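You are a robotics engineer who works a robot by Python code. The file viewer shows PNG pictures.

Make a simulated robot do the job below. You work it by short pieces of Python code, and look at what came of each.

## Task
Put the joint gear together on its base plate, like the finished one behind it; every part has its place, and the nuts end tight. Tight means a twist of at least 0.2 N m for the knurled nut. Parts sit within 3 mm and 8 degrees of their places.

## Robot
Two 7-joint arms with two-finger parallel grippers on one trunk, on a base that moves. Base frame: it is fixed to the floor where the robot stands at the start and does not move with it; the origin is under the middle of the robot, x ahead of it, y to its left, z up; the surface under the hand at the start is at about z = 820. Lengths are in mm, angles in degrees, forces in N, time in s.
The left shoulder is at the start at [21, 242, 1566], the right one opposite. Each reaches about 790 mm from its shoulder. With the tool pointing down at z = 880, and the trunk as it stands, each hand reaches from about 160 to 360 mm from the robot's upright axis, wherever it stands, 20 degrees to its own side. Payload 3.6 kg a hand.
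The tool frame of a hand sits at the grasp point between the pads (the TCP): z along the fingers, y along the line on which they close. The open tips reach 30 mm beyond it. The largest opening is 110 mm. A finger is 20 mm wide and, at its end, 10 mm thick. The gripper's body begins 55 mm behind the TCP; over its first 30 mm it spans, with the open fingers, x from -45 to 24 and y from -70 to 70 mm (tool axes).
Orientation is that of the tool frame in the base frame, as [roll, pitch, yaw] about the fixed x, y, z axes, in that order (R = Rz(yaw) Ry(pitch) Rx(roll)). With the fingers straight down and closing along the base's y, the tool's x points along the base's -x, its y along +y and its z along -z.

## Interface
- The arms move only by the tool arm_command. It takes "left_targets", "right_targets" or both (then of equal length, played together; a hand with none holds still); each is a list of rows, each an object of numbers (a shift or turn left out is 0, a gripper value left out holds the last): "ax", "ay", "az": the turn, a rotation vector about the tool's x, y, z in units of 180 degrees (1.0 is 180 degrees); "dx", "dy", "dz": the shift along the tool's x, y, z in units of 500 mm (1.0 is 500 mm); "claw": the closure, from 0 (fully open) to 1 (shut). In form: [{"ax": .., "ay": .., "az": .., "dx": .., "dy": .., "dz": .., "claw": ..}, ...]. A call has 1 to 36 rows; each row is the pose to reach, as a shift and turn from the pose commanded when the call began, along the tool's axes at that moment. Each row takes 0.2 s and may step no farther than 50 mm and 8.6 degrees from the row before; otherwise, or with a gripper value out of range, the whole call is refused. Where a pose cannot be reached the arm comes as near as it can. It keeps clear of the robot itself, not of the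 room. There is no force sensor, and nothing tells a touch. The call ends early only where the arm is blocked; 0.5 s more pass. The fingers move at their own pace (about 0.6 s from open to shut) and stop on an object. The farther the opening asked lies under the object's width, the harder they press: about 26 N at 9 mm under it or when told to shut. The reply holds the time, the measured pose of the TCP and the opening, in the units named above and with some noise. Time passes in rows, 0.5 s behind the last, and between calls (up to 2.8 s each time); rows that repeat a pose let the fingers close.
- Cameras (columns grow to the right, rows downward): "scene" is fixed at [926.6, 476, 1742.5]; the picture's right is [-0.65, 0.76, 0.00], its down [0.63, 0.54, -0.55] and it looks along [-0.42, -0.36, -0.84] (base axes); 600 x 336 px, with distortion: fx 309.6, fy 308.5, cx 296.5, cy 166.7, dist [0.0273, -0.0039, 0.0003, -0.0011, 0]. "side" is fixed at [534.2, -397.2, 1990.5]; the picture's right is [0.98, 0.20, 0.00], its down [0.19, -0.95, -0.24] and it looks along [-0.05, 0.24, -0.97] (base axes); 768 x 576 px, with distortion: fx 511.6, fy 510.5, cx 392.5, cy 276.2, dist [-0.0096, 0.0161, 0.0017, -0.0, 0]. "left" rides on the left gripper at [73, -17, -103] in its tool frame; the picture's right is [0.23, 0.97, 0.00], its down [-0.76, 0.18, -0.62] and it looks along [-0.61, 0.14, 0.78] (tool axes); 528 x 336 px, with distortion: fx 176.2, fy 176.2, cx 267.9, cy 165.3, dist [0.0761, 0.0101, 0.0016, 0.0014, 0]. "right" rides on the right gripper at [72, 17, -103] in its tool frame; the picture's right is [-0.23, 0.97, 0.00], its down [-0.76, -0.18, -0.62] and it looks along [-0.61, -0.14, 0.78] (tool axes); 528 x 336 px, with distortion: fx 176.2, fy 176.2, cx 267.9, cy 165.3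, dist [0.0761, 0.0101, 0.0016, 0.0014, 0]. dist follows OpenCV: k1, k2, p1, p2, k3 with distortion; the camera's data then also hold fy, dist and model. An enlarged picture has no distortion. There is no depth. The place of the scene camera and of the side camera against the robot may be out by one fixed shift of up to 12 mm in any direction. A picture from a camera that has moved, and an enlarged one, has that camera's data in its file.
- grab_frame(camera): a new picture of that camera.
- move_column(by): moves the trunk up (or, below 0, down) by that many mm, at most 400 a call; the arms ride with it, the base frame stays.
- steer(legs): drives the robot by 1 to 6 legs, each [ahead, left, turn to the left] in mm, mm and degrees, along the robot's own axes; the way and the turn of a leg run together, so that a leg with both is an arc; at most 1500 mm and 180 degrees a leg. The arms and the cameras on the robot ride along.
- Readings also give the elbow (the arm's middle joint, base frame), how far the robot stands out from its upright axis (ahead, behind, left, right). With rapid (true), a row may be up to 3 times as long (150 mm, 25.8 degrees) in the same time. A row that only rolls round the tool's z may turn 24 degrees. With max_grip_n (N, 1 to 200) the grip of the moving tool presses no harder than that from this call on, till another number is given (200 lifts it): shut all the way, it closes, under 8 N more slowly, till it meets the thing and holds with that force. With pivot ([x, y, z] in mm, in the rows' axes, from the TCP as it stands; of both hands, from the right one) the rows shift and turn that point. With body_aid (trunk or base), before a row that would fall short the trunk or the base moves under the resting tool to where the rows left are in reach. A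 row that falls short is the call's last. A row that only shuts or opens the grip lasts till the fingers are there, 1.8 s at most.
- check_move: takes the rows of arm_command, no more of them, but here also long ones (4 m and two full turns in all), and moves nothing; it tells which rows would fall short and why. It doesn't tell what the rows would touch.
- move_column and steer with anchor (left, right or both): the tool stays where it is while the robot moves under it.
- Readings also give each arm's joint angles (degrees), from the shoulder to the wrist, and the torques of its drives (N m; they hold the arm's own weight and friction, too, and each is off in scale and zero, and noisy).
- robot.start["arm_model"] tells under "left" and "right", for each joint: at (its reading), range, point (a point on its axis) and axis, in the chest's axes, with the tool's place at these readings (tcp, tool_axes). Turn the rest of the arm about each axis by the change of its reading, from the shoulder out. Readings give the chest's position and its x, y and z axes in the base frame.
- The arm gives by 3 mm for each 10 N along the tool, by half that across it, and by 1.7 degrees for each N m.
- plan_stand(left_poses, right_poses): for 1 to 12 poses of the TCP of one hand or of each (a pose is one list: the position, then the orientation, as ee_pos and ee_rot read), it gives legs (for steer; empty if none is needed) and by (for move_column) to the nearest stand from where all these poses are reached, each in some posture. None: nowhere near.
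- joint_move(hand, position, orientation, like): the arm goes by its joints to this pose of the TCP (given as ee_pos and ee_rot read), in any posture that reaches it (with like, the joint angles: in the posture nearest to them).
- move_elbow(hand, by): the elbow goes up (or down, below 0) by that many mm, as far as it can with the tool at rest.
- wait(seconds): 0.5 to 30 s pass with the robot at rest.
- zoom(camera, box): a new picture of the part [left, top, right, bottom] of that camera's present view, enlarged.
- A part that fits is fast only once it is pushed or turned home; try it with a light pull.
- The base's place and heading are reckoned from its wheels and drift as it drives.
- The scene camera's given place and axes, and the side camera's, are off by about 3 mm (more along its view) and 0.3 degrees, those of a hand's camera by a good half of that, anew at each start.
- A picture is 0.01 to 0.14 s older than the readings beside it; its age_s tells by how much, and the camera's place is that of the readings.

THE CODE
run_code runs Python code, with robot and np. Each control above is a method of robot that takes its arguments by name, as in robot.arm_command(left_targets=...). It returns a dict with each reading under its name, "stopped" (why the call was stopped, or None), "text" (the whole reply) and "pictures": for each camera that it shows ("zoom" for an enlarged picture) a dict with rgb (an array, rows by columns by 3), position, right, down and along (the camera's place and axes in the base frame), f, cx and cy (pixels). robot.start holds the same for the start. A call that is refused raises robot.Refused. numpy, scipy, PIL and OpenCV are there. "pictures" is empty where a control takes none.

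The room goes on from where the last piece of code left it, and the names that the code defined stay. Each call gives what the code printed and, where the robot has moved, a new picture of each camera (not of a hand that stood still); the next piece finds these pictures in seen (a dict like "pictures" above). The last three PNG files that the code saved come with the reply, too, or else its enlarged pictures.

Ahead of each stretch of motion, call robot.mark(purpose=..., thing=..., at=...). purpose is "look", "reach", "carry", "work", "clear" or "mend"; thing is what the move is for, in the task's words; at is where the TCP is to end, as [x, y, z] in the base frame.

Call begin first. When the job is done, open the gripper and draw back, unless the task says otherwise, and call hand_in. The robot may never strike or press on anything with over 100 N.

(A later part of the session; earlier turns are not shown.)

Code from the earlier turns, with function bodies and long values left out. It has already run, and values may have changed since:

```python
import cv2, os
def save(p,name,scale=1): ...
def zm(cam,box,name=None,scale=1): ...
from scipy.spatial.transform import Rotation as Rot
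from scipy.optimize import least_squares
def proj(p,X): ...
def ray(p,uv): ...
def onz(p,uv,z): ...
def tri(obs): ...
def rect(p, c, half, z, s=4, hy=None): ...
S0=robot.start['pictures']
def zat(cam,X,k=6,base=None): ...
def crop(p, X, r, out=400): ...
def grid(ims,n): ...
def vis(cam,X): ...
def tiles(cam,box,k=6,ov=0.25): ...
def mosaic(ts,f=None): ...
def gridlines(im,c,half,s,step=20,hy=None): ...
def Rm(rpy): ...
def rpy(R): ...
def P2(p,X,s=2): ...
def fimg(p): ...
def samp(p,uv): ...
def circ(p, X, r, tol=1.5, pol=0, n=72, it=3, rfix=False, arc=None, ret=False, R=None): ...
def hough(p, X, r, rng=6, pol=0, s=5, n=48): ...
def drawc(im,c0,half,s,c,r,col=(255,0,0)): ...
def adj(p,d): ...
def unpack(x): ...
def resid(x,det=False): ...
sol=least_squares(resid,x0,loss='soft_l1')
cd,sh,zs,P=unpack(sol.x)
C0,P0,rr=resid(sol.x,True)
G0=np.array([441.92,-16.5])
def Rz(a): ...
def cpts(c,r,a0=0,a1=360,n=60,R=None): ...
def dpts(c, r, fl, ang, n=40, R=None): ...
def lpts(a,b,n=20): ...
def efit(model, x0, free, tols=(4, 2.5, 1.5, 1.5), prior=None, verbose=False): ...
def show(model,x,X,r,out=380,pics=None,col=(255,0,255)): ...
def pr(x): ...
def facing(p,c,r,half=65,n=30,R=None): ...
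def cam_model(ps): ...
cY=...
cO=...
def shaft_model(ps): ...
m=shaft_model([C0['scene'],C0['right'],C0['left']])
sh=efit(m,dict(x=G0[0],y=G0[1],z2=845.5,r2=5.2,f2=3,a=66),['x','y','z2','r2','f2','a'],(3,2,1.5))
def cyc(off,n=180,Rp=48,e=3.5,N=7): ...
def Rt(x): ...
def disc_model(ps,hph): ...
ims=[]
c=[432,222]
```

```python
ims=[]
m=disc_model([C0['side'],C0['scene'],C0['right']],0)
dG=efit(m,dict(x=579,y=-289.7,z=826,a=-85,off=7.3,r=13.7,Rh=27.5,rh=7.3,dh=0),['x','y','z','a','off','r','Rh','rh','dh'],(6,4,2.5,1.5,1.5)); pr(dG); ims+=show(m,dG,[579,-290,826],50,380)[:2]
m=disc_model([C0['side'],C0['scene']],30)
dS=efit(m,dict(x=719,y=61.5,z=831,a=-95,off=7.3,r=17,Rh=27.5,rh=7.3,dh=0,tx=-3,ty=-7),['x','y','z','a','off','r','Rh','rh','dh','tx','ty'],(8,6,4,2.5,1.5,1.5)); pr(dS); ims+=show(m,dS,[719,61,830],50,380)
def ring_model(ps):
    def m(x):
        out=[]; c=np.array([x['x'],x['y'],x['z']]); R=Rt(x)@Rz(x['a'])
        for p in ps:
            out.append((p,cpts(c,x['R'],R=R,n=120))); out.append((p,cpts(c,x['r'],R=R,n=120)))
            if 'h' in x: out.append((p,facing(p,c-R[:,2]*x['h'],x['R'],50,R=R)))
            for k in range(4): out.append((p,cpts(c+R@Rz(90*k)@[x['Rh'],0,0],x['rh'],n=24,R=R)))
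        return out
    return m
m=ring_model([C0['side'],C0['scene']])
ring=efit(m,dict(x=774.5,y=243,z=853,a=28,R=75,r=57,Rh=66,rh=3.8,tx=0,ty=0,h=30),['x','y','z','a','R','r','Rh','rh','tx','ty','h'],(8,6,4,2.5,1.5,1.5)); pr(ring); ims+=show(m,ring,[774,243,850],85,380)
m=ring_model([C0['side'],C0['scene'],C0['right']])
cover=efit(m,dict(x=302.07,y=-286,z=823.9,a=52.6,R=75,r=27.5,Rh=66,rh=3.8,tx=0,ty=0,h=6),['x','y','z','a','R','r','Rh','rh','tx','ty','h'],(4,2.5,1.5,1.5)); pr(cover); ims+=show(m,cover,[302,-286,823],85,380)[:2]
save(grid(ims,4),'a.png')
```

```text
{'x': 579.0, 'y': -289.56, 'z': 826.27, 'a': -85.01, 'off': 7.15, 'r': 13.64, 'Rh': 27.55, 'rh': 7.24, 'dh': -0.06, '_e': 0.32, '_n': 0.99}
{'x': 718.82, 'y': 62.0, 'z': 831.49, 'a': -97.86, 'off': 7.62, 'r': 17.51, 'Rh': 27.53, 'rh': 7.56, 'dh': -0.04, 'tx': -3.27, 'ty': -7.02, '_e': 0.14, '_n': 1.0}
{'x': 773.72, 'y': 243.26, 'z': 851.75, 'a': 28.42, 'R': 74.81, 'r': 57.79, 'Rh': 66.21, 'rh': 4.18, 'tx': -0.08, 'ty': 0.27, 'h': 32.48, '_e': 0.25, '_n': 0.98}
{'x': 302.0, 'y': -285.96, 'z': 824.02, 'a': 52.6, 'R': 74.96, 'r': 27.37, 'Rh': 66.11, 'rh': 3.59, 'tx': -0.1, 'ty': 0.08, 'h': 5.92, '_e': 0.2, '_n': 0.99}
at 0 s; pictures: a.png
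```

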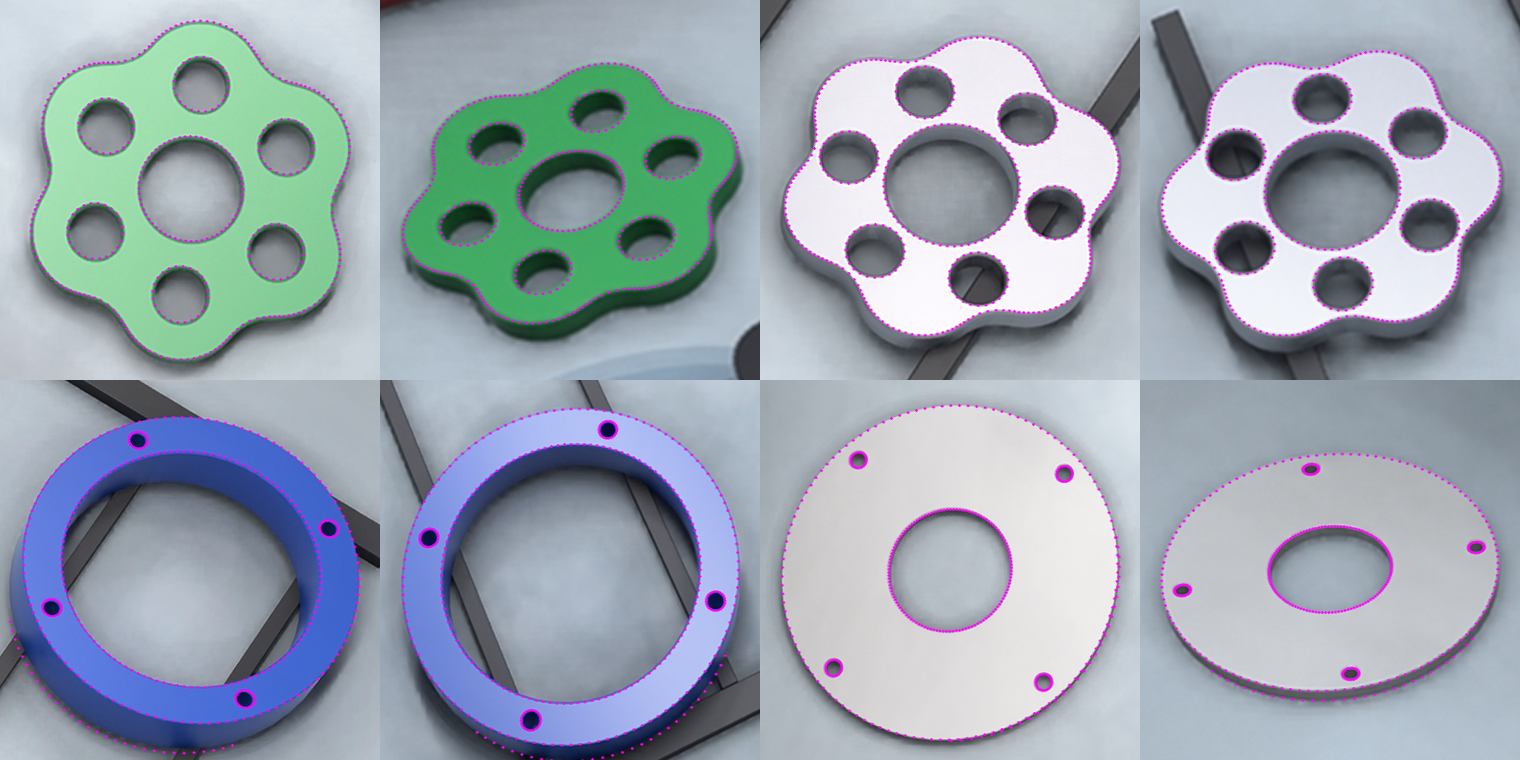

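```python
ims=[]
ps=[C0['side'],C0['scene'],C0['right'],C0['left']]
def m(x):
    out=[]
    for p in ps:
        c=lambda z:np.array([x['x'],x['y'],z])
        out+=[(p,cpts(c(x['zh']),x['rh'])),(p,cpts(c(x['zh']),x['rs'])),(p,facing(p,c(x['zf']),x['R'],110)),(p,facing(p,c(x['zb']),x['R']+.5,50)),(p,facing(p,c(x['zf']),x['rh']+.5,50))]
    return out
fl=efit(m,dict(x=435.5,y=220.5,zh=860,rh=17.3,rs=9.3,zf=841,R=35,zb=835),['x','y','zh','rh','rs','zf','R','zb'],(6,4,2.5,1.5,1.5)); pr(fl); ims+=show(m,fl,[435,220,845],45,380)
ps=[C0['side'],C0['scene'],C0['right']]
def m(x):
    out=[]
    for p in ps:
        c=lambda z:np.array([x['x'],x['y'],z])
        out+=[(p,cpts(c(x['z']),x['r1'])),(p,cpts(c(x['z']),x['r2']))]
        if p is not ps[0]: out+=[(p,facing(p,c(x['zb']),x['R'],90))]
    return out
c=hough(C0['side'],[333,-512,833],24.5,8); print(c)
bear=efit(m,dict(x=c[0],y=c[1],z=833,r1=20.5,r2=24,R=26.5,zb=818),['x','y','z','r1','r2','R','zb'],(6,4,2.5,1.5,1.5)); pr(bear); ims+=show(m,bear,[333,-512,826],35,380)
ps=[C0['side'],C0['scene']]
def m(x):
    out=[]
    for p in ps:
        c=lambda z:np.array([x['x'],x['y'],z])
        d=p['position']-c(830); a=np.degrees(np.arctan2(d[1],d[0]))
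        out+=[(p,cpts(c(x['z']-1),x['R'],a+90,a+270)),(p,facing(p,c(x['zb']),x['R'],80))]
    return out
c=hough(C0['side'],[153,-448,838],24,10); print(c)
cap=efit(m,dict(x=c[0],y=c[1],z=838,R=24,zb=826),['x','y','z','R','zb'],(8,6,4,2.5,1.5,1.5)); pr(cap); ims+=show(m,cap,[c[0],c[1],830],35,380)
save(grid(ims,4),'a.png')
```

```text
{'x': 435.86, 'y': 220.48, 'zh': 859.31, 'rh': 16.84, 'rs': 9.24, 'zf': 840.34, 'R': 35.35, 'zb': 833.56, '_e': 0.25, '_n': 0.99}
[ 334.4 -510.4  833. ]
{'x': 334.79, 'y': -510.3, 'z': 833.92, 'r1': 21.05, 'r2': 24.62, 'R': 27.01, 'zb': 818.37, '_e': 0.18, '_n': 1.0}
[ 153.6 -446.4  838. ]
{'x': 152.43, 'y': -447.77, 'z': 835.91, 'R': 24.89, 'zb': 826.06, '_e': 0.21, '_n': 1.0}
at 0 s; pictures: a.png
```

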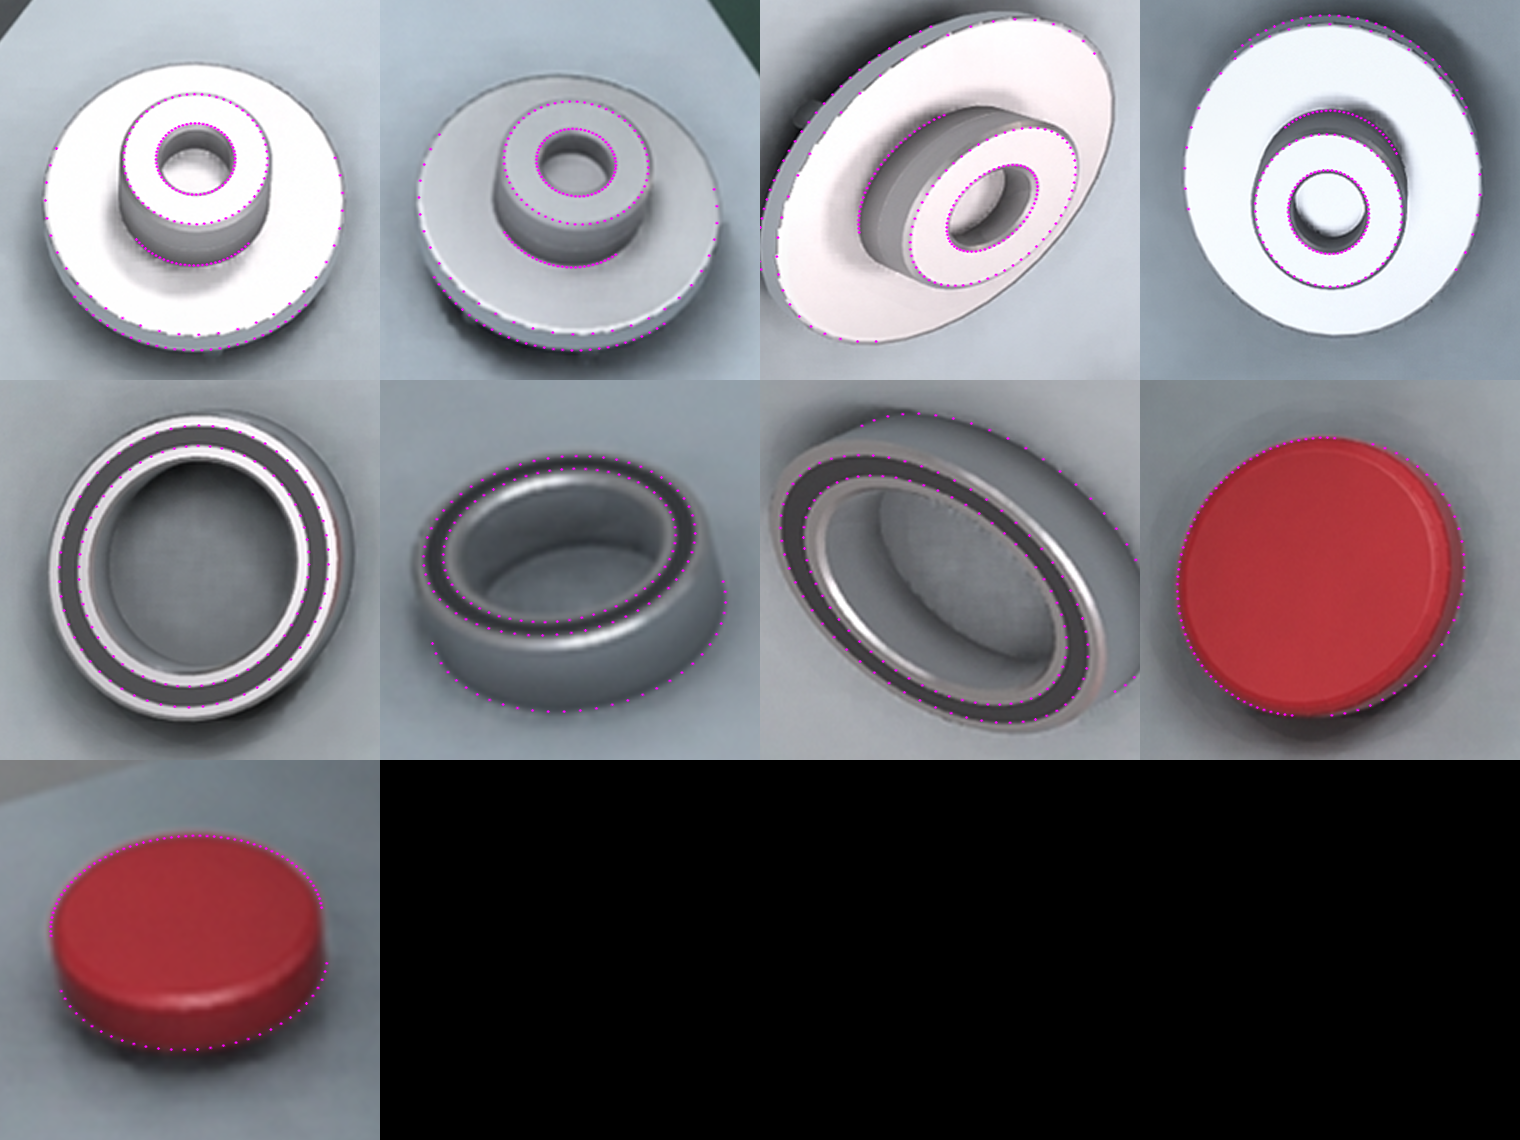

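```python
ims=[]
c=[645,-140]
for cam,z in [('scene',832),('right',832),('left',832),('scene',848),('right',848),('left',848)]:
    ims.append(gridlines(rect(C0[cam],c,115,z,2.2),c,115,2.2))
save(grid(ims,3),'a.png')
```

```text
at 0 s; pictures: a.png
```

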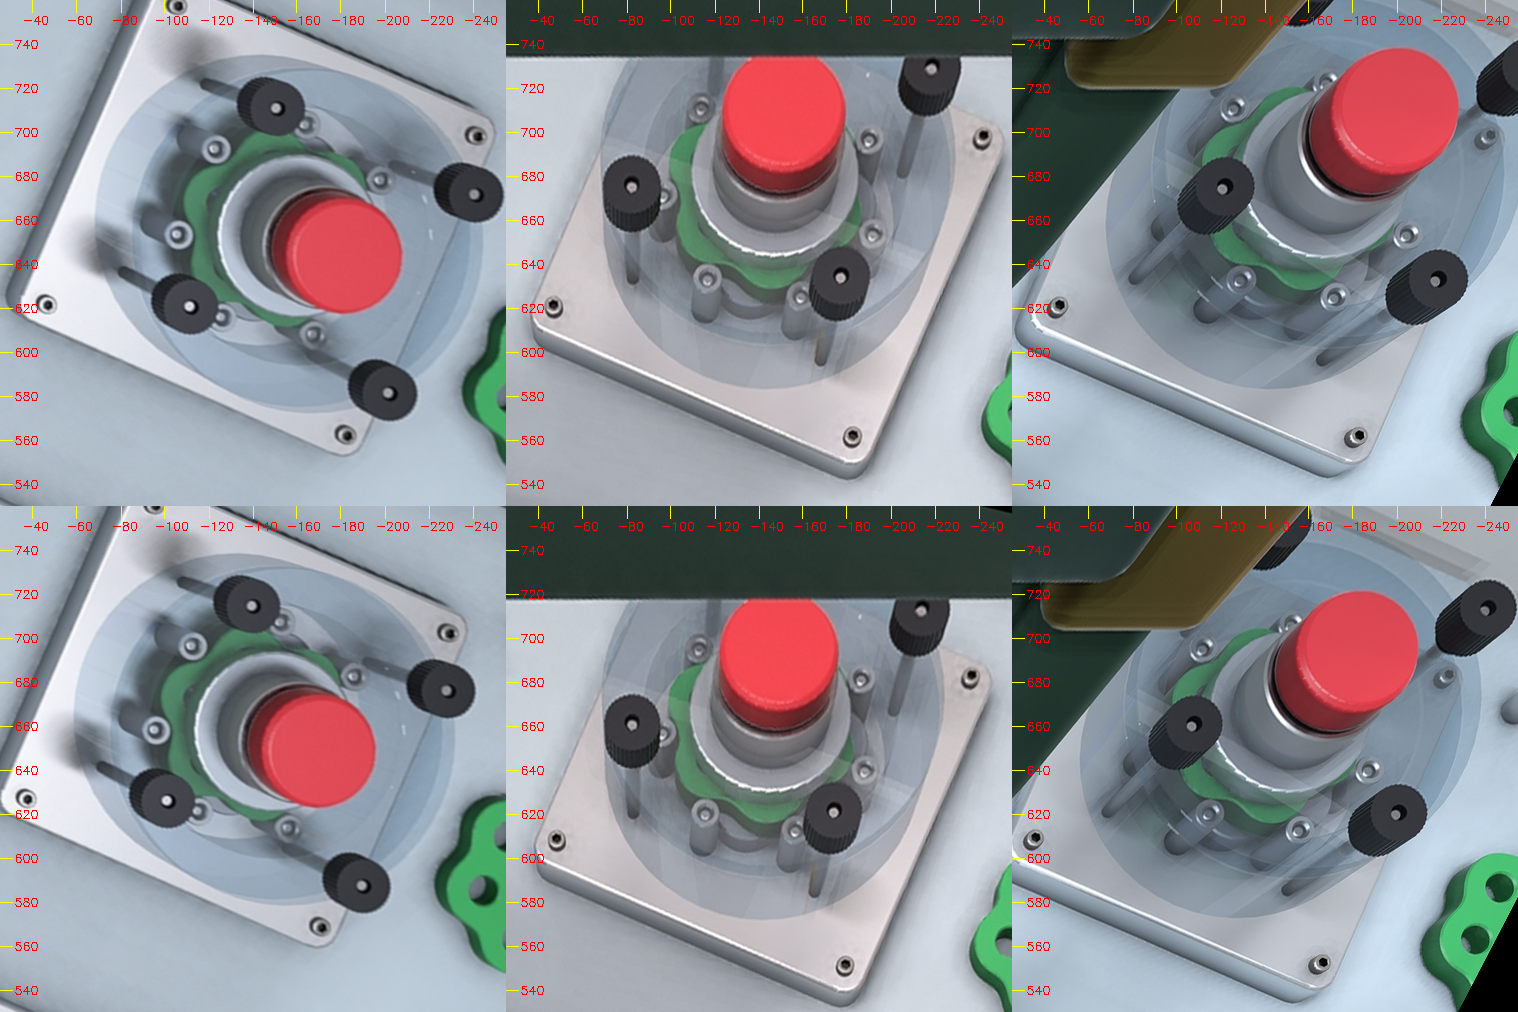

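```python
GM=np.array([660.,-144.5]); A0=66.45
ps=[C0['scene'],C0['right'],C0['left']]
def m(x):
    out=[]
    for p in ps:
        for k in range(4):
            q=np.r_[[x['x'],x['y']],0]+Rz(A0+45+90*k)@[66.15,0,0]
            if k!=3 or p is ps[0]: out.append((p,cpts(q+[0,0,x['zn']],3.1,n=20)))
        c=lambda z:np.array([x['x'],x['y'],z])
        d=p['position']-c(830); a=np.degrees(np.arctan2(d[1],d[0]))
        if p is not ps[1]: out.append((p,cpts(c(x['zc']-1),24.9,a+90,a+270)))
        out.append((p,facing(p,c(x['zcb']),24.9,60)))
        out.append((p,facing(p,c(x['zf']),35.3,60)))
        out.append((p,facing(p,c(x['zbb']),27,60)))
        out.append((p,facing(p,c(x['zbt']),26.7,60)))
    return out
mod=efit(m,dict(x=GM[0],y=GM[1],zn=876.5,zc=884,zcb=874,zf=854.5,zbb=855,zbt=871),['x','y','zn','zc','zcb','zf','zbb','zbt'],(5,3,2,1.5)); pr(mod)
ims=show(m,mod,[*GM,860],75,500)
def m2(x):
    out=[]
    for p in ps:
        c=np.r_[mod['x'],mod['y'],0]
        out.append((p,c+Rz(A0)@[3.5,0,847.5]+cyc(7.3)@Rz(A0).T))
        for k in range(7): out.append((p,cpts(c+Rz(A0+180+360/7*k)@[48.1,0,847.3],6,n=16)))
    return out
ims+=show(m2,{},[*GM,850],60,500)
save(grid(ims,3),'a.png')
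```

```text
{'x': 659.71, 'y': -144.29, 'zn': 877.01, 'zc': 884.22, 'zcb': 873.68, 'zf': 854.75, 'zbb': 856.63, 'zbt': 872.64, '_e': 0.29, '_n': 0.95}
at 0 s; pictures: a.png
```

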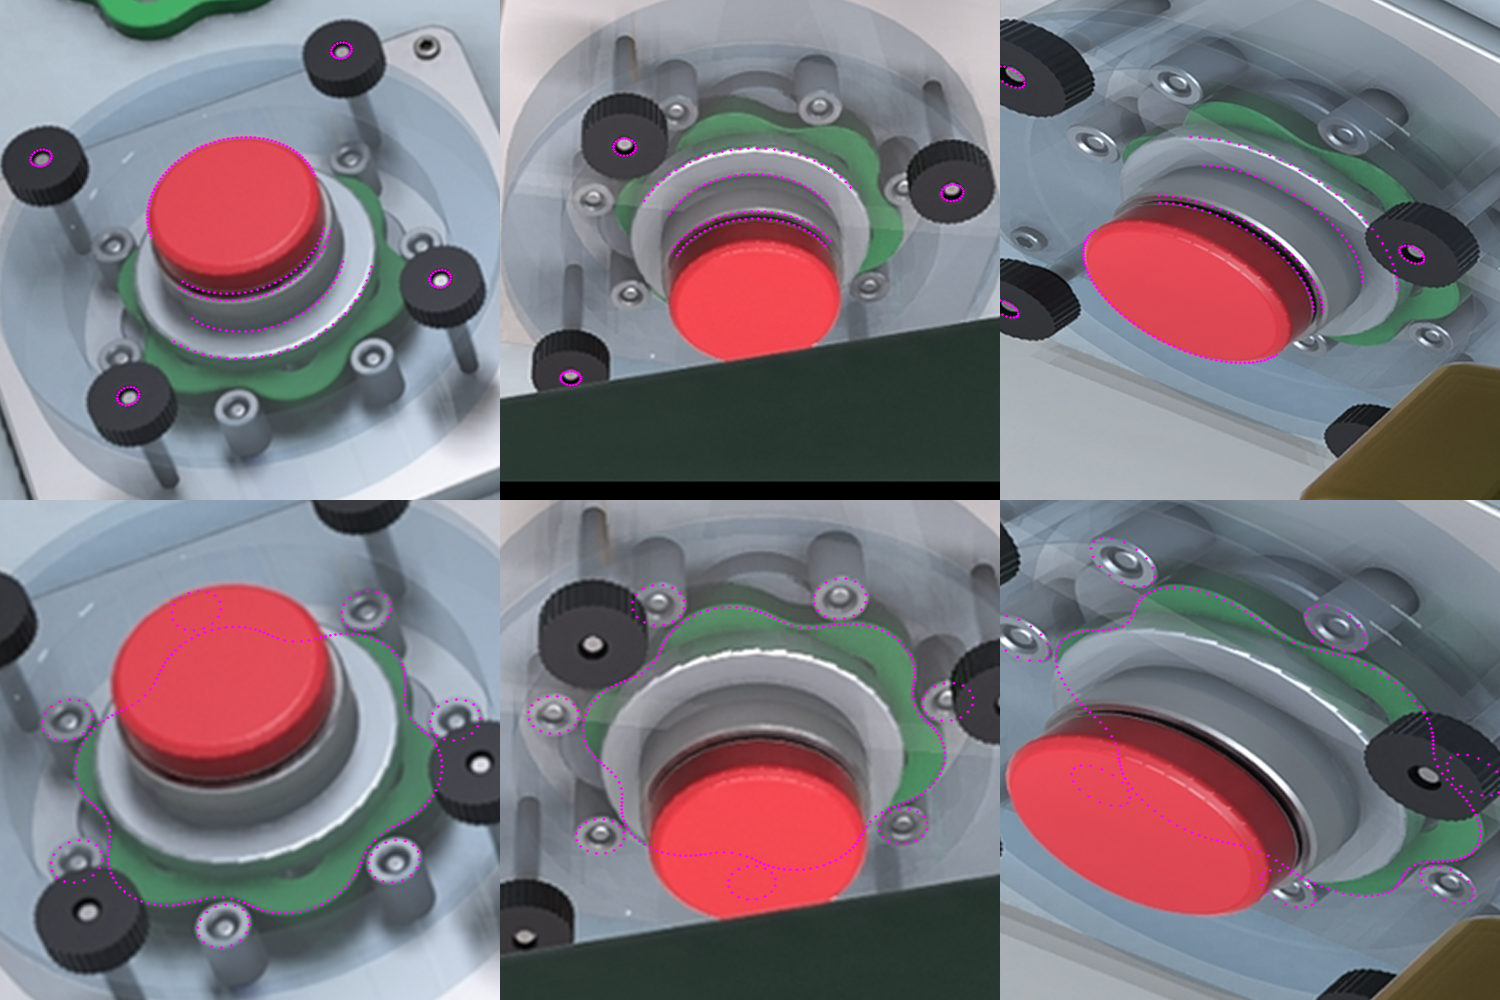

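```python
AM=robot.start['arm_model']
def _rot(ax,a):
    K=np.array([[0,-ax[2],ax[1]],[ax[2],0,-ax[0]],[-ax[1],ax[0],0]]); return np.eye(3)+np.sin(a)*K+(1-np.cos(a))*K@K
KIN={}
for h in AM:
    ax=np.array(AM[h]['axis']); ax/=np.linalg.norm(ax,axis=1,keepdims=True)
    KIN[h]=dict(ax=ax,pt=np.array(AM[h]['point']),q0=np.array(AM[h]['at']),lim=np.array(AM[h]['range']),tcp=np.array(AM[h]['tcp']),R=Rot.from_matrix(np.array(AM[h]['tool_axes']).T).as_matrix())
def fk(h,q,full=False):
    K=KIN[h]; R=np.eye(3); t=np.zeros(3); axs=[];pts=[]
    for i in range(7):
        axs.append(R@K['ax'][i]); pts.append(R@K['pt'][i]+t)
        Ri=_rot(K['ax'][i],np.radians(q[i]-K['q0'][i])); t=t+R@(K['pt'][i]-Ri@K['pt'][i]); R=R@Ri
    p=R@K['tcp']+t; Rr=R@K['R']
    return (p,Rr,np.array(axs),np.array(pts)) if full else (p,Rr)
def ik(h,p,R,q,it=80,w=0.0):
    q=np.array(q,float); lim=KIN[h]['lim']
    for k in range(it):
        pp,RR,axs,pts=fk(h,q,True)
        e=np.r_[p-pp,200*Rot.from_matrix(R@RR.T).as_rotvec()]
        if np.linalg.norm(e)<.05: break
        J=np.r_[np.cross(axs,pp-pts).T,200*axs.T]
        n=np.linalg.norm(e); e=e*min(1,60/n)
        act=np.ones(7,bool)
        for _ in range(3):
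            Ja=J*act; dq=np.degrees(Ja.T@np.linalg.solve(Ja@Ja.T+100*np.eye(6),e))
            out=((q+dq<lim[:,0]+1)|(q+dq>lim[:,1]-1))&act
            if not out.any(): break
            act&=~out
        q=np.clip(q+dq,lim[:,0]+1,lim[:,1]-1)
    pp,RR=fk(h,q)
    return q,np.linalg.norm(np.r_[p-pp,200*Rot.from_matrix(R@RR.T).as_rotvec()])
def Rdown(yaw): # yaw 0: start orientation (camera on the robot's side, closing along y)
    return Rz(yaw)@np.diag([-1.,1,-1])
for h in KIN:
    q=KIN[h]['q0'].copy(); sh_=KIN[h]['pt'][1]
    ds=[]
    for a in [2,10,20,30,40,60]:
        q[3]=a; ds.append(np.linalg.norm(fk(h,q,True)[3][5]-sh_))
    print(h,np.round(ds,1), np.linalg.norm(KIN[h]['pt'][5]-KIN[h]['tcp']))
# probe the trunk through check_move
def rows_to(p0,R0,poses):
    out=[]
    for p,R,cl in poses:
        d=R0.T@(np.asarray(p)-p0)/500; a=Rot.from_matrix(R0.T@R).as_rotvec()/np.pi
        r=dict(dx=d[0],dy=d[1],dz=d[2],ax=a[0],ay=a[1],az=a[2])
        if cl is not None: r['claw']=cl
        out.append({k:float(v) for k,v in r.items()})
    return out
p0=np.array(robot.start['left_ee_pos']);R0=Rm(robot.start['left_ee_rot'])
for P in [[442,-16,880],[550,240,860],[600,240,860],[650,240,860],[720,240,860],[800,240,860]]:
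    r=robot.check_move(left_targets=rows_to(p0,R0,[(P,Rdown(0),None)])); print(P,r['text'])
```

```text
left [600.9 602.8 601.  594.7 583.8 548.9] 190.00023684195762
right [601.1 602.9 601.2 594.8 584.  549.1] 190.00044736789434
[442, -16, 880] left hand would fall short: row 1 (row 1: the arm is stretched; short by 128.0 mm and 0.0 degrees; the last pose is in reach with the trunk moved by -250.0 mm; with body_aid the robot looks for a place from which the rows are in reach)
[550, 240, 860] left hand would fall short: row 1 (row 1: the arm is stretched; short by 143.0 mm and 0.0 degrees; the last pose is in reach with the trunk moved by -300.0 mm; with body_aid the robot looks for a place from which the rows are in reach)
[600, 240, 860] left hand would fall short: row 1 (row 1: the arm is stretched; short by 177.0 mm and 0.0 degrees; the last pose is in reach with the trunk moved by -350.0 mm; with body_aid the robot looks for a place from which the rows are in reach)
[650, 240, 860] left hand would fall short: row 1 (row 1: the arm is stretched; short by 213.0 mm and 0.0 degrees; the last pose is in reach with the trunk moved by -450.0 mm; with body_aid the robot looks for a place from which the rows are in reach)
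[720, 240, 860] left hand would fall short: row 1 (row 1: the arm is stretched; short by 267.0 mm and 0.0 degrees; the last pose is in reach with the trunk moved by -500.0 mm; with body_aid the robot looks for a place from which the rows are in reach)
[800, 240, 860] left hand would fall short: row 1 (row 1: the arm is stretched; short by 332.0 mm and 0.0 degrees; no clear posture reaches the last pose from here; it does with the base 300.0 mm ahead and 0.0 to the left and the trunk moved by -300.0; with body_aid the robot looks for a place from which the rows are in reach)
at 0 s; pictures: scene, side
```

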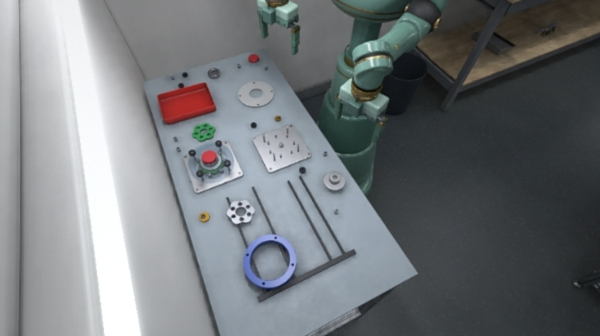

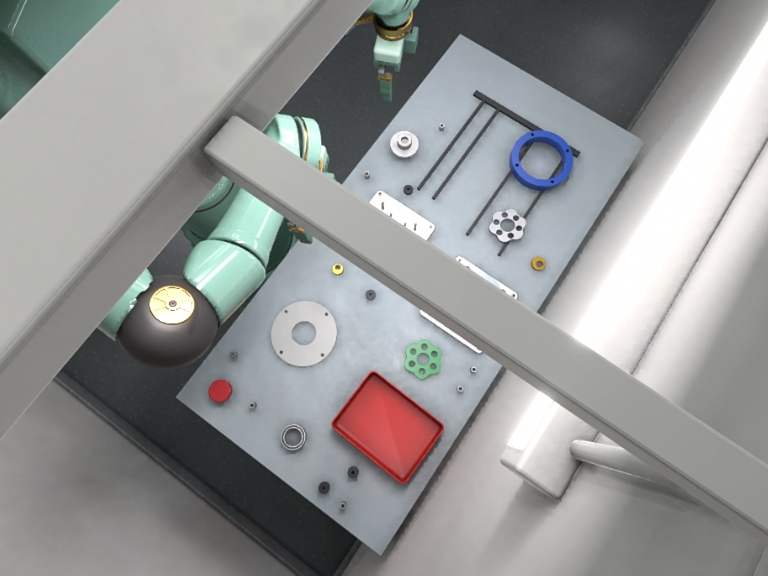

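```python
import re
for z in [860,760]:
  o=[]
  for x in range(570,830,15):
    r=robot.check_move(left_targets=rows_to(p0,R0,[([x,240,z],Rdown(0),None)]))
    m_=re.search(r'in reach with the trunk moved by (-?\d+)',r['text']); o.append((x,m_.group(1) if m_ else None))
  print(z,o)
```

```text
860 [(570, '-350'), (585, '-350'), (600, '-350'), (615, '-400'), (630, '-450'), (645, '-450'), (660, '-500'), (675, '-500'), (690, '-550'), (705, '-600'), (720, '-500'), (735, '-550'), (750, '-600'), (765, '-650'), (780, None), (795, None), (810, None), (825, None)]
760 [(570, '-400'), (585, '-400'), (600, '-450'), (615, '-450'), (630, '-450'), (645, '-500'), (660, '-500'), (675, '-550'), (690, '-550'), (705, '-600'), (720, '-600'), (735, '-650'), (750, '-600'), (765, '-600'), (780, '-650'), (795, None), (810, None), (825, None)]
at 0 s; pictures: scene, side
```

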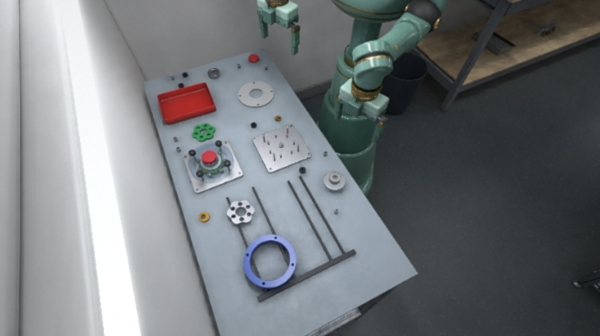

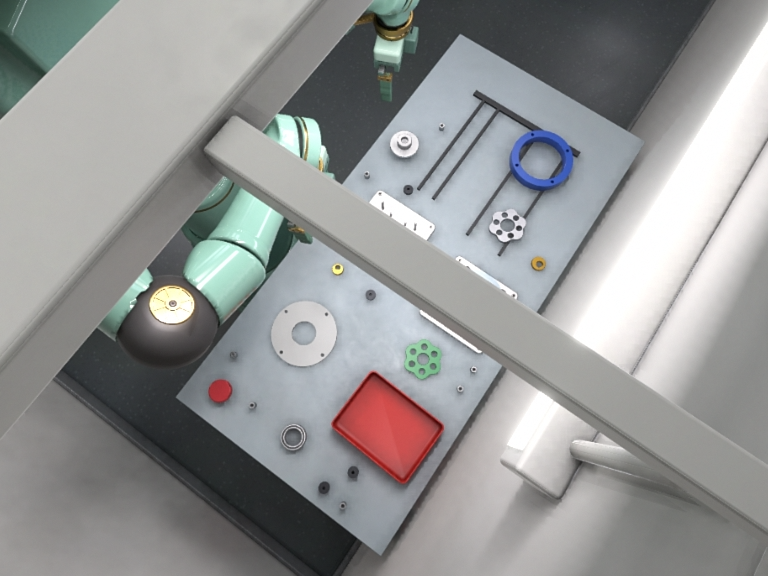

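```python
def finger_edges(p,R,w,L=85):
    out=[]
    for s in(-1,1):
        for x in(-10,10):
            for y in (w/2,w/2+10): out.append(p+lpts([x,s*y,30],[x,s*y,30-L],40)@R.T)
        for y in (w/2,w/2+10): out.append(p+lpts([-10,s*y,30],[10,s*y,30],12)@R.T)
        for x in(-10,10): out.append(p+lpts([x,s*w/2,30],[x,s*(w/2+10),30],6)@R.T)
    return out
ims=[]
for h in ['left','right']:
    p=np.array(robot.start[h+'_ee_pos']);R=Rm(robot.start[h+'_ee_rot'])
    for cam in ['scene',h]:
        for s in (-1,1):
            X=p+R@[0,s*60,10]
            z=zat(cam,X,6 if cam=='scene' else 3.5)
            if cam=='scene': z=adj(z,cd[1]+np.r_[sh_ if False else unpack(sol.x)[1],0,0,0])
            ims+=show(lambda x:[(z,e) for e in finger_edges(p,R,110)],{},X,32,370)
save(grid(ims,4),'a.png')
```

```text
at 0 s; pictures: a.png
```

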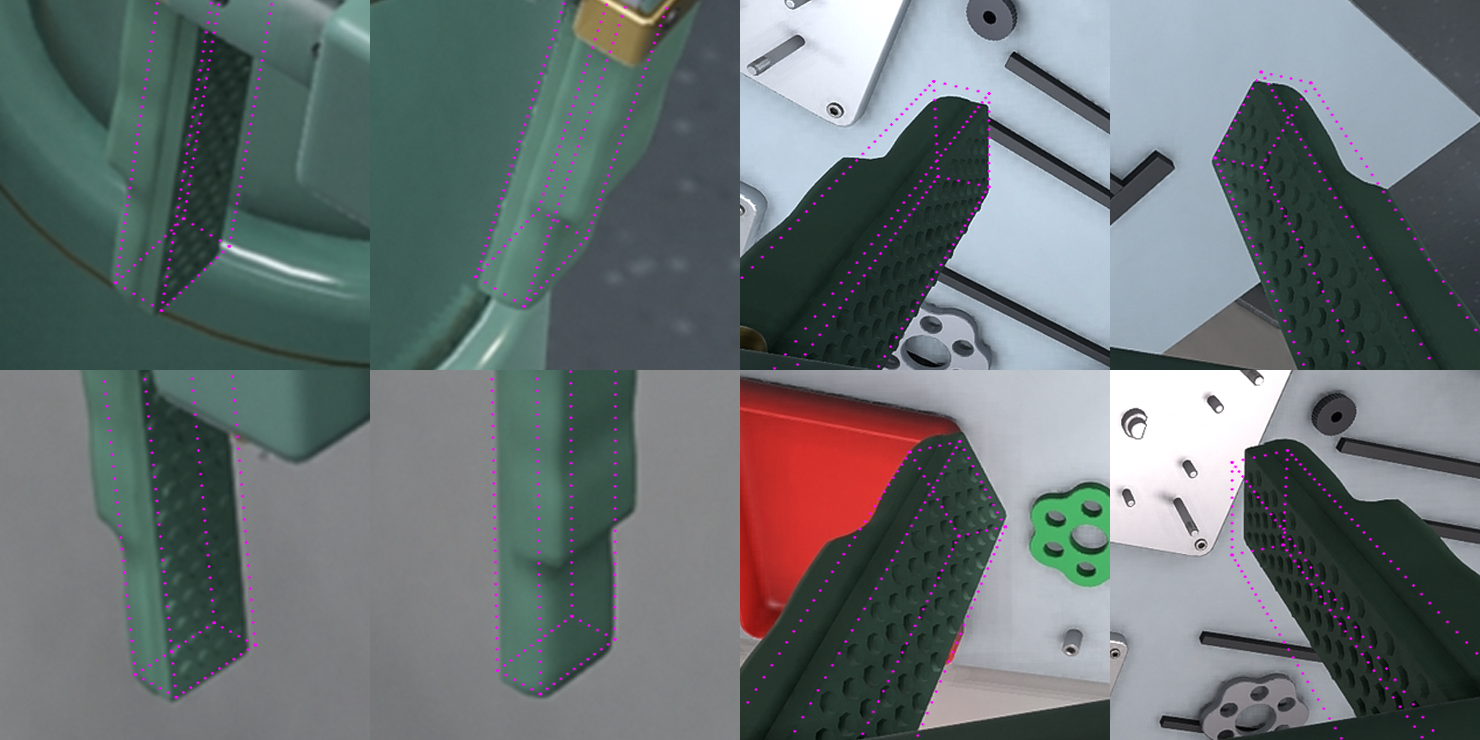

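```python
def camRT(p): return np.stack([p['right'],p['down'],p['along']],1),p['position']
def mkcam(p,R,t):
    q={k:v for k,v in p.items()}; q['position']=np.asarray(t,float); q['right'],q['down'],q['along']=R[:,0],R[:,1],R[:,2]; return q
def xf(p,R,t):
    # express the camera in a new frame: Xnew=R@X+t
    Rc,tc=camRT(p); fimg(p); return mkcam(p,R@Rc,R@tc+t)
def pose6(x,pre=''):
    return Rot.from_rotvec(np.radians([x[pre+'rx'],x[pre+'ry'],x[pre+'rz']])).as_matrix(),np.array([x[pre+'x'],x[pre+'y'],x[pre+'z']])
FZ={}; HE0={}; ims=[]
for h in ['left','right']:
    p=np.array(robot.start[h+'_ee_pos']);R=Rm(robot.start[h+'_ee_rot'])
    zs_=[xf(zat(h,p+R@[0,s*57,12],3.3),R.T,-R.T@p) for s in(-1,1)]
    FZ[h]=zs_; Rc,tc=camRT(zs_[0]); print(h,tc,Rc.T)
    def m(x):
        dR,dt=pose6(x); out=[]
        T=lambda X:(X-tc-dt)@dR+tc   # points as seen by the nominal camera
        for s,z in zip((-1,1),zs_):
            y=s*x['w']/2
            out.append((z,T(lpts([-x['hw'],y,28.5],[-x['hw'],y,-20],40))))
            out.append((z,T(lpts([-8.5,y,30],[8.5,y,30],30))))
            out.append((z,T(lpts([x['hw'],y+s*.7,30],[x['hw'],y+s*3,30],6))))
            out.append((z,T(lpts([x['hw'],y,28.5],[x['hw'],y,-20],40))))
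        return out
    x0=dict(x=0,y=0,z=0,rx=0,ry=0,rz=0,w=110,hw=10)
    x=efit(m,x0,['x','y','z','rx','ry','rz'],(14,10,6,4,2.5,2),prior=dict(x=2,y=2,z=2,rx=.2,ry=.2,rz=.2)); pr(x); HE0[h]=x
    for s,z in zip((-1,1),zs_): ims+=show(m,x,[0,s*56,20],24,500,pics=[z])
save(grid(ims,2),'a.png')
```

```text
left [  70.55  -17.62 -101.58] [[ 0.23  0.97  0.  ]
 [-0.76  0.18 -0.62]
 [-0.61  0.14  0.78]]
{'x': 1.94, 'y': 0.2, 'z': -0.11, 'rx': -0.11, 'ry': -0.16, 'rz': 0.19, 'w': 110.0, 'hw': 10.0, '_e': 0.18, '_n': 0.79}
right [  72.9    17.68 -101.77] [[-0.23  0.97  0.  ]
 [-0.76 -0.18 -0.62]
 [-0.61 -0.14  0.78]]
{'x': 2.33, 'y': -1.27, 'z': 2.62, 'rx': 1.08, 'ry': -0.92, 'rz': -1.71, 'w': 110.0, 'hw': 10.0, '_e': 0.47, '_n': 0.82}
at 0 s; pictures: a.png
```

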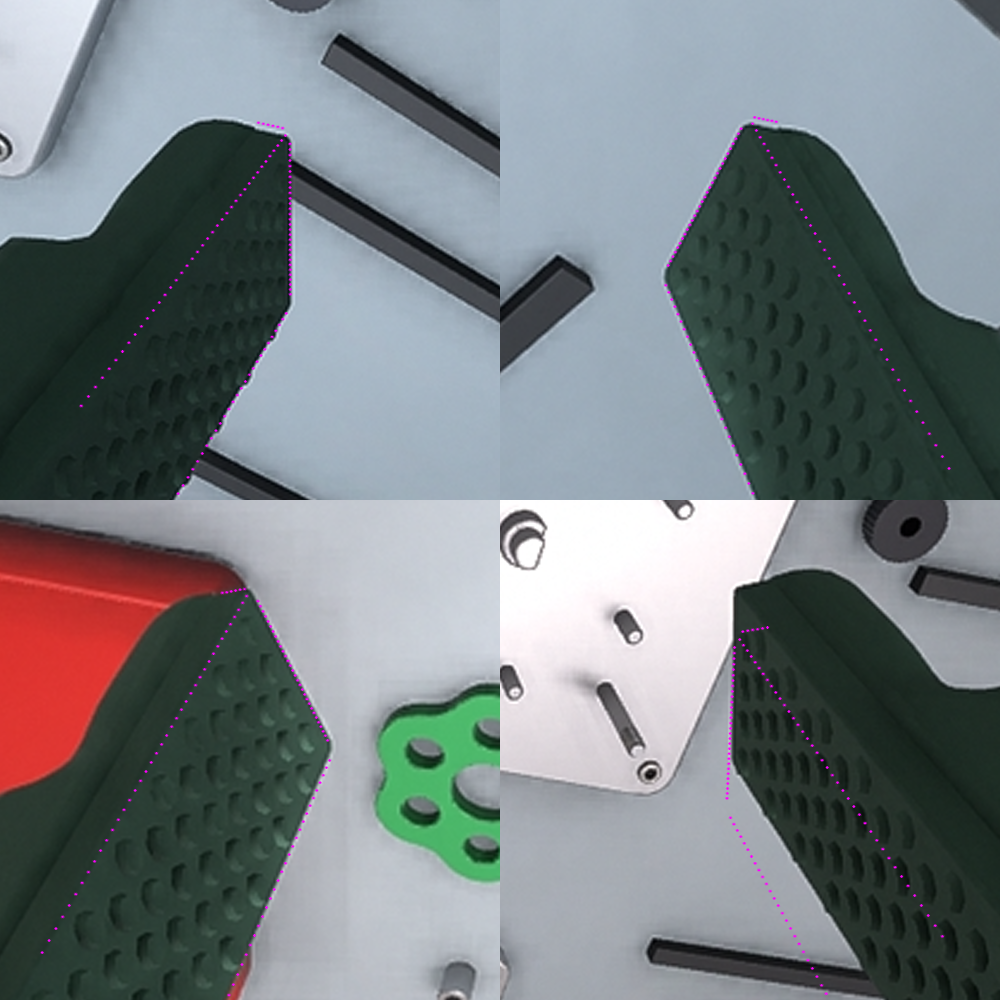

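```python
ims=[]
for h,init in [('left',dict(x=2,y=0.2,z=0)),('right',dict(x=-2.2,y=-1.5,z=1))]:
    zs_=FZ[h]; Rc,tc=camRT(zs_[0])
    def m(x):
        dR,dt=pose6(x); out=[]
        T=lambda X:(X-tc-dt)@dR+tc
        for s,z in zip((-1,1),zs_):
            y=s*x['w']/2
            out.append((z,T(lpts([-x['hw'],y+s*.15,28.5],[-x['hw'],y+s*.15,-20],40))))
            out.append((z,T(lpts([-8.5,y+s*.15,29.85],[8.5,y+s*.15,29.85],30))))
            out.append((z,T(lpts([x['hw']-.2,y+s*1,29.8],[x['hw']-.2,y+s*3,29.8],16))))
        return out
    x0=dict(rx=0,ry=-.24,rz=0,w=110,hw=10,**init)
    x=efit(m,x0,['x','y','z'],(16,14,10,6,4,2.5,2)); pr(x)
    x=efit(m,x,['x','y','z','rx','ry','rz','hw'],(4,2.5,2),prior=dict(rx=.1,ry=.1,rz=.1)); pr(x); HE0[h]=x
    print(tc+pose6(x)[1])
    for s,z in zip((-1,1),zs_): ims+=show(m,x,[0,s*56,20],24,380,pics=[z])
save(grid(ims,4),'a.png')
```

```text
{'rx': 0.0, 'ry': -0.24, 'rz': 0.0, 'w': 110.0, 'hw': 10.0, 'x': 2.56, 'y': 0.17, 'z': -0.62, '_e': 0.21, '_n': 0.96}
{'rx': -0.12, 'ry': -0.26, 'rz': 0.17, 'w': 110.0, 'hw': 9.72, 'x': 2.57, 'y': 0.11, 'z': -0.49, '_e': 0.11, '_n': 1.0}
[  73.12  -17.51 -102.07]
{'rx': 0.0, 'ry': -0.24, 'rz': 0.0, 'w': 110.0, 'hw': 10.0, 'x': -2.43, 'y': -2.14, 'z': 1.0, '_e': 0.33, '_n': 1.0}
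{'rx': -0.08, 'ry': -0.24, 'rz': 0.14, 'w': 110.0, 'hw': 9.69, 'x': -2.27, 'y': -2.02, 'z': 0.57, '_e': 0.12, '_n': 0.99}
[  70.63   15.66 -101.2 ]
at 0 s; pictures: a.png
```

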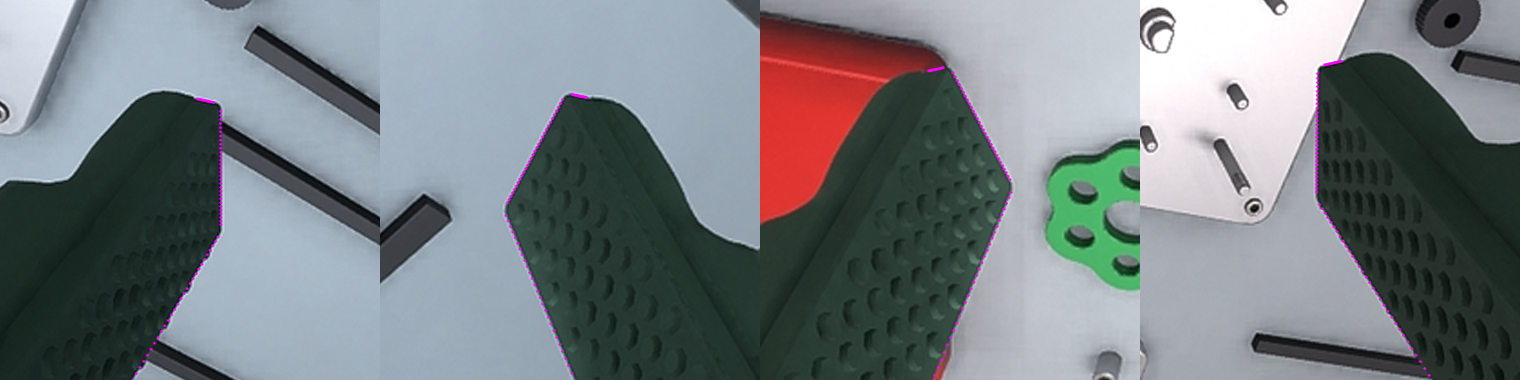

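```python
p=zm('scene',[300,270,420,336]); a=np.clip((p['rgb']/255.)**.55*255,0,255).astype(np.uint8)
p=zm('side',[120,380,400,576]); b=cv2.resize(np.clip((p['rgb']/255.)**.55*255,0,255).astype(np.uint8),None,fx=.78,fy=.78)
p=zm('side',[330,0,700,200]); c=cv2.resize(np.clip((p['rgb']/255.)**.55*255,0,255).astype(np.uint8),None,fx=.78,fy=.78)
p=zm('left',[200,0,528,200]); d=np.clip((p['rgb']/255.)**.55*255,0,255).astype(np.uint8)
save(grid([a,d,b,c],2),'a.png')
Rab=Rz(-23.55)
for uv in [(335,326),(372,310),(393,289),(350,336),(362,318)]:
    print(uv,[ (z,(Rab.T@onz(S0['scene'],uv,z))[:2].round()) for z in (0,150,400,750)])
```

```text
(335, 326) [(0, array([404., 723.])), (150, array([426., 730.])), (400, array([463., 742.])), (750, array([514., 759.]))]
(372, 310) [(0, array([197., 741.])), (150, array([236., 747.])), (400, array([303., 756.])), (750, array([396., 769.]))]
(393, 289) [(0, array([ 39., 704.])), (150, array([ 92., 713.])), (400, array([181., 728.])), (750, array([306., 748.]))]
(350, 336) [(0, array([359., 792.])), (150, array([385., 794.])), (400, array([428., 796.])), (750, array([488., 799.]))]
(362, 318) [(0, array([263., 751.])), (150, array([297., 755.])), (400, array([354., 763.])), (750, array([434., 775.]))]
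at 0 s; pictures: a.png
```

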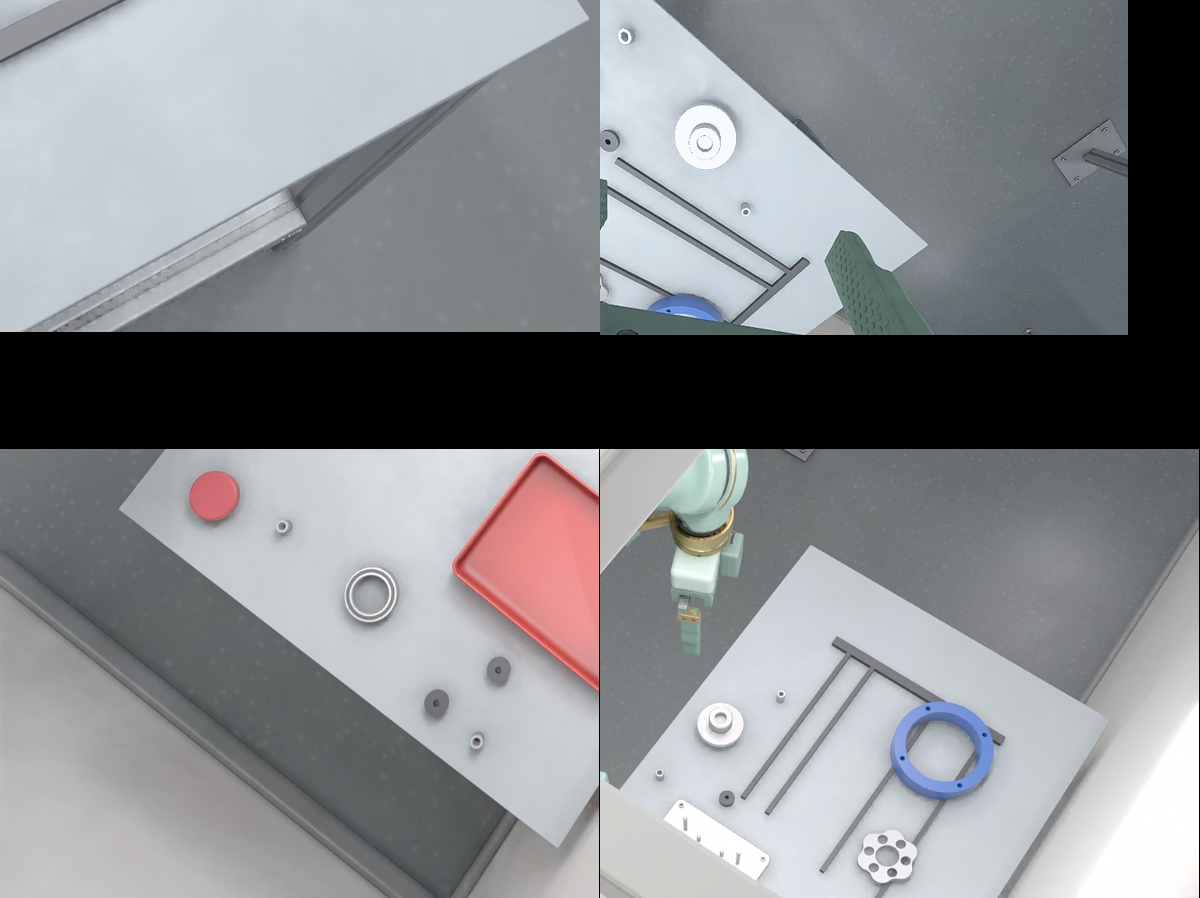

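```python
ab=lambda X:(np.asarray(X)@Rab).round(0)
sd=adj(S0['side'],cd[0]+np.r_[unpack(sol.x)[1],0,0,0]); sc=adj(S0['scene'],cd[1]+np.r_[unpack(sol.x)[1],0,0,0])
print('table corners',[ab(onz(sd,uv,817.5)) for uv in [(461,35),(643,139),(381,556),(177,397)]])
print('back wall foot',[ab(onz(sd,uv,0)) for uv in [(716,0),(630,128),(355,545),(335,575)]])
print('back wall skirting top',[ab(onz(sd,uv,80)) for uv in [(720,0),(634,130),(360,545)]])
print('right wall foot',[ab(onz(sd,uv,0)) for uv in [(62,368),(200,470),(335,572)]])
for z in (1200,1400,1500,1600,1700): print('lamp',z,[ab(onz(sd,uv,z)) for uv in [(503,461),(559,497),(768,35)]],'scene',[ab(onz(sc,uv,z)) for uv in [(66,0),(120,336),(88,0),(142,336)]])
for z in (1600,1700,1800,1850): print('beam',z,[ab(onz(sd,uv,z)) for uv in [(208,150),(235,117),(768,470),(768,540)]])
```

```text
table corners [array([246., 740., 818.]), array([793., 744., 818.]), array([ 803., -419.,  818.]), array([ 244., -418.,  818.])]
back wall foot [array([ 828., 2194.,    0.]), array([ 821., 1384.,    0.]), array([ 814., -629.,    0.]), array([ 813., -746.,    0.])]
back wall skirting top [array([ 835., 2110.,   80.]), array([ 832., 1324.,   80.]), array([ 821., -600.,   80.])]
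right wall foot [array([-474., -773.,    0.]), array([ 201., -752.,   -0.]), array([ 807., -739.,    0.])]
lamp 1200 [array([ 826., -128., 1200.]), array([ 918., -123., 1200.]), array([ 831.,  762., 1200.])] scene [array([ 881., -389., 1200.]), array([ 877.,  646., 1200.]), array([ 820., -362., 1200.]), array([ 847.,  661., 1200.])]
lamp 1400 [array([ 782., -134., 1400.]), array([ 850., -130., 1400.]), array([ 785.,  530., 1400.])] scene [array([ 798.,   56., 1400.]), array([ 795.,  705., 1400.]), array([ 760.,   73., 1400.]), array([ 777.,  714., 1400.])]
lamp 1500 [array([ 759., -137., 1500.]), array([ 816., -134., 1500.]), array([ 762.,  414., 1500.])] scene [array([ 756.,  279., 1500.]), array([ 754.,  734., 1500.]), array([ 729.,  291., 1500.]), array([ 741.,  741., 1500.])]
lamp 1600 [array([ 737., -140., 1600.]), array([ 782., -138., 1600.]), array([ 739.,  298., 1600.])] scene [array([ 714.,  502., 1600.]), array([ 713.,  764., 1600.]), array([ 699.,  508., 1600.]), array([ 706.,  767., 1600.])]
lamp 1700 [array([ 715., -143., 1700.]), array([ 748., -142., 1700.]), array([ 717.,  182., 1700.])] scene [array([ 673.,  724., 1700.]), array([ 673.,  793., 1700.]), array([ 669.,  726., 1700.]), array([ 671.,  794., 1700.])]
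beam 1600 [array([ 404.,  -72., 1600.]), array([ 403.,  -35., 1600.]), array([ 895.,  -37., 1600.]), array([ 913.,  -79., 1600.])]
beam 1700 [array([ 468.,  -93., 1700.]), array([ 467.,  -65., 1700.]), array([ 832.,  -67., 1700.]), array([ 846.,  -98., 1700.])]
beam 1800 [array([ 531., -114., 1800.]), array([ 530.,  -96., 1800.]), array([ 769.,  -96., 1800.]), array([ 778., -117., 1800.])]
beam 1850 [array([ 563., -124., 1850.]), array([ 562., -111., 1850.]), array([ 738., -111., 1850.]), array([ 744., -126., 1850.])]
at 0 s; pictures: none, as the robot has not moved
```

```python
dsc=cd[1]+np.r_[unpack(sol.x)[1],0,0,0]; dsd=cd[0]+np.r_[unpack(sol.x)[1],0,0,0]
ims=[]
pl=np.array(robot.start['left_ee_pos']); prr=np.array(robot.start['right_ee_pos'])
for cam,dd,pp,k in [('scene',dsc,pl,2),('side',dsd,pl,3),('side',dsd,prr,2.5)]:
    z=adj(zat(cam,pp+[0,0,130],k),dd)
    def m(x): return [(z,cpts(pp+[0,0,h],r,n=80)) for h,r in [(135,45),(190,70)]]+[(z,lpts(pp,pp+[0,0,260],27))]
    ims+=show(m,{},pp+[0,0,130],170,500)
save(grid(ims,3),'a.png')
```

```text
at 0 s; pictures: a.png
```

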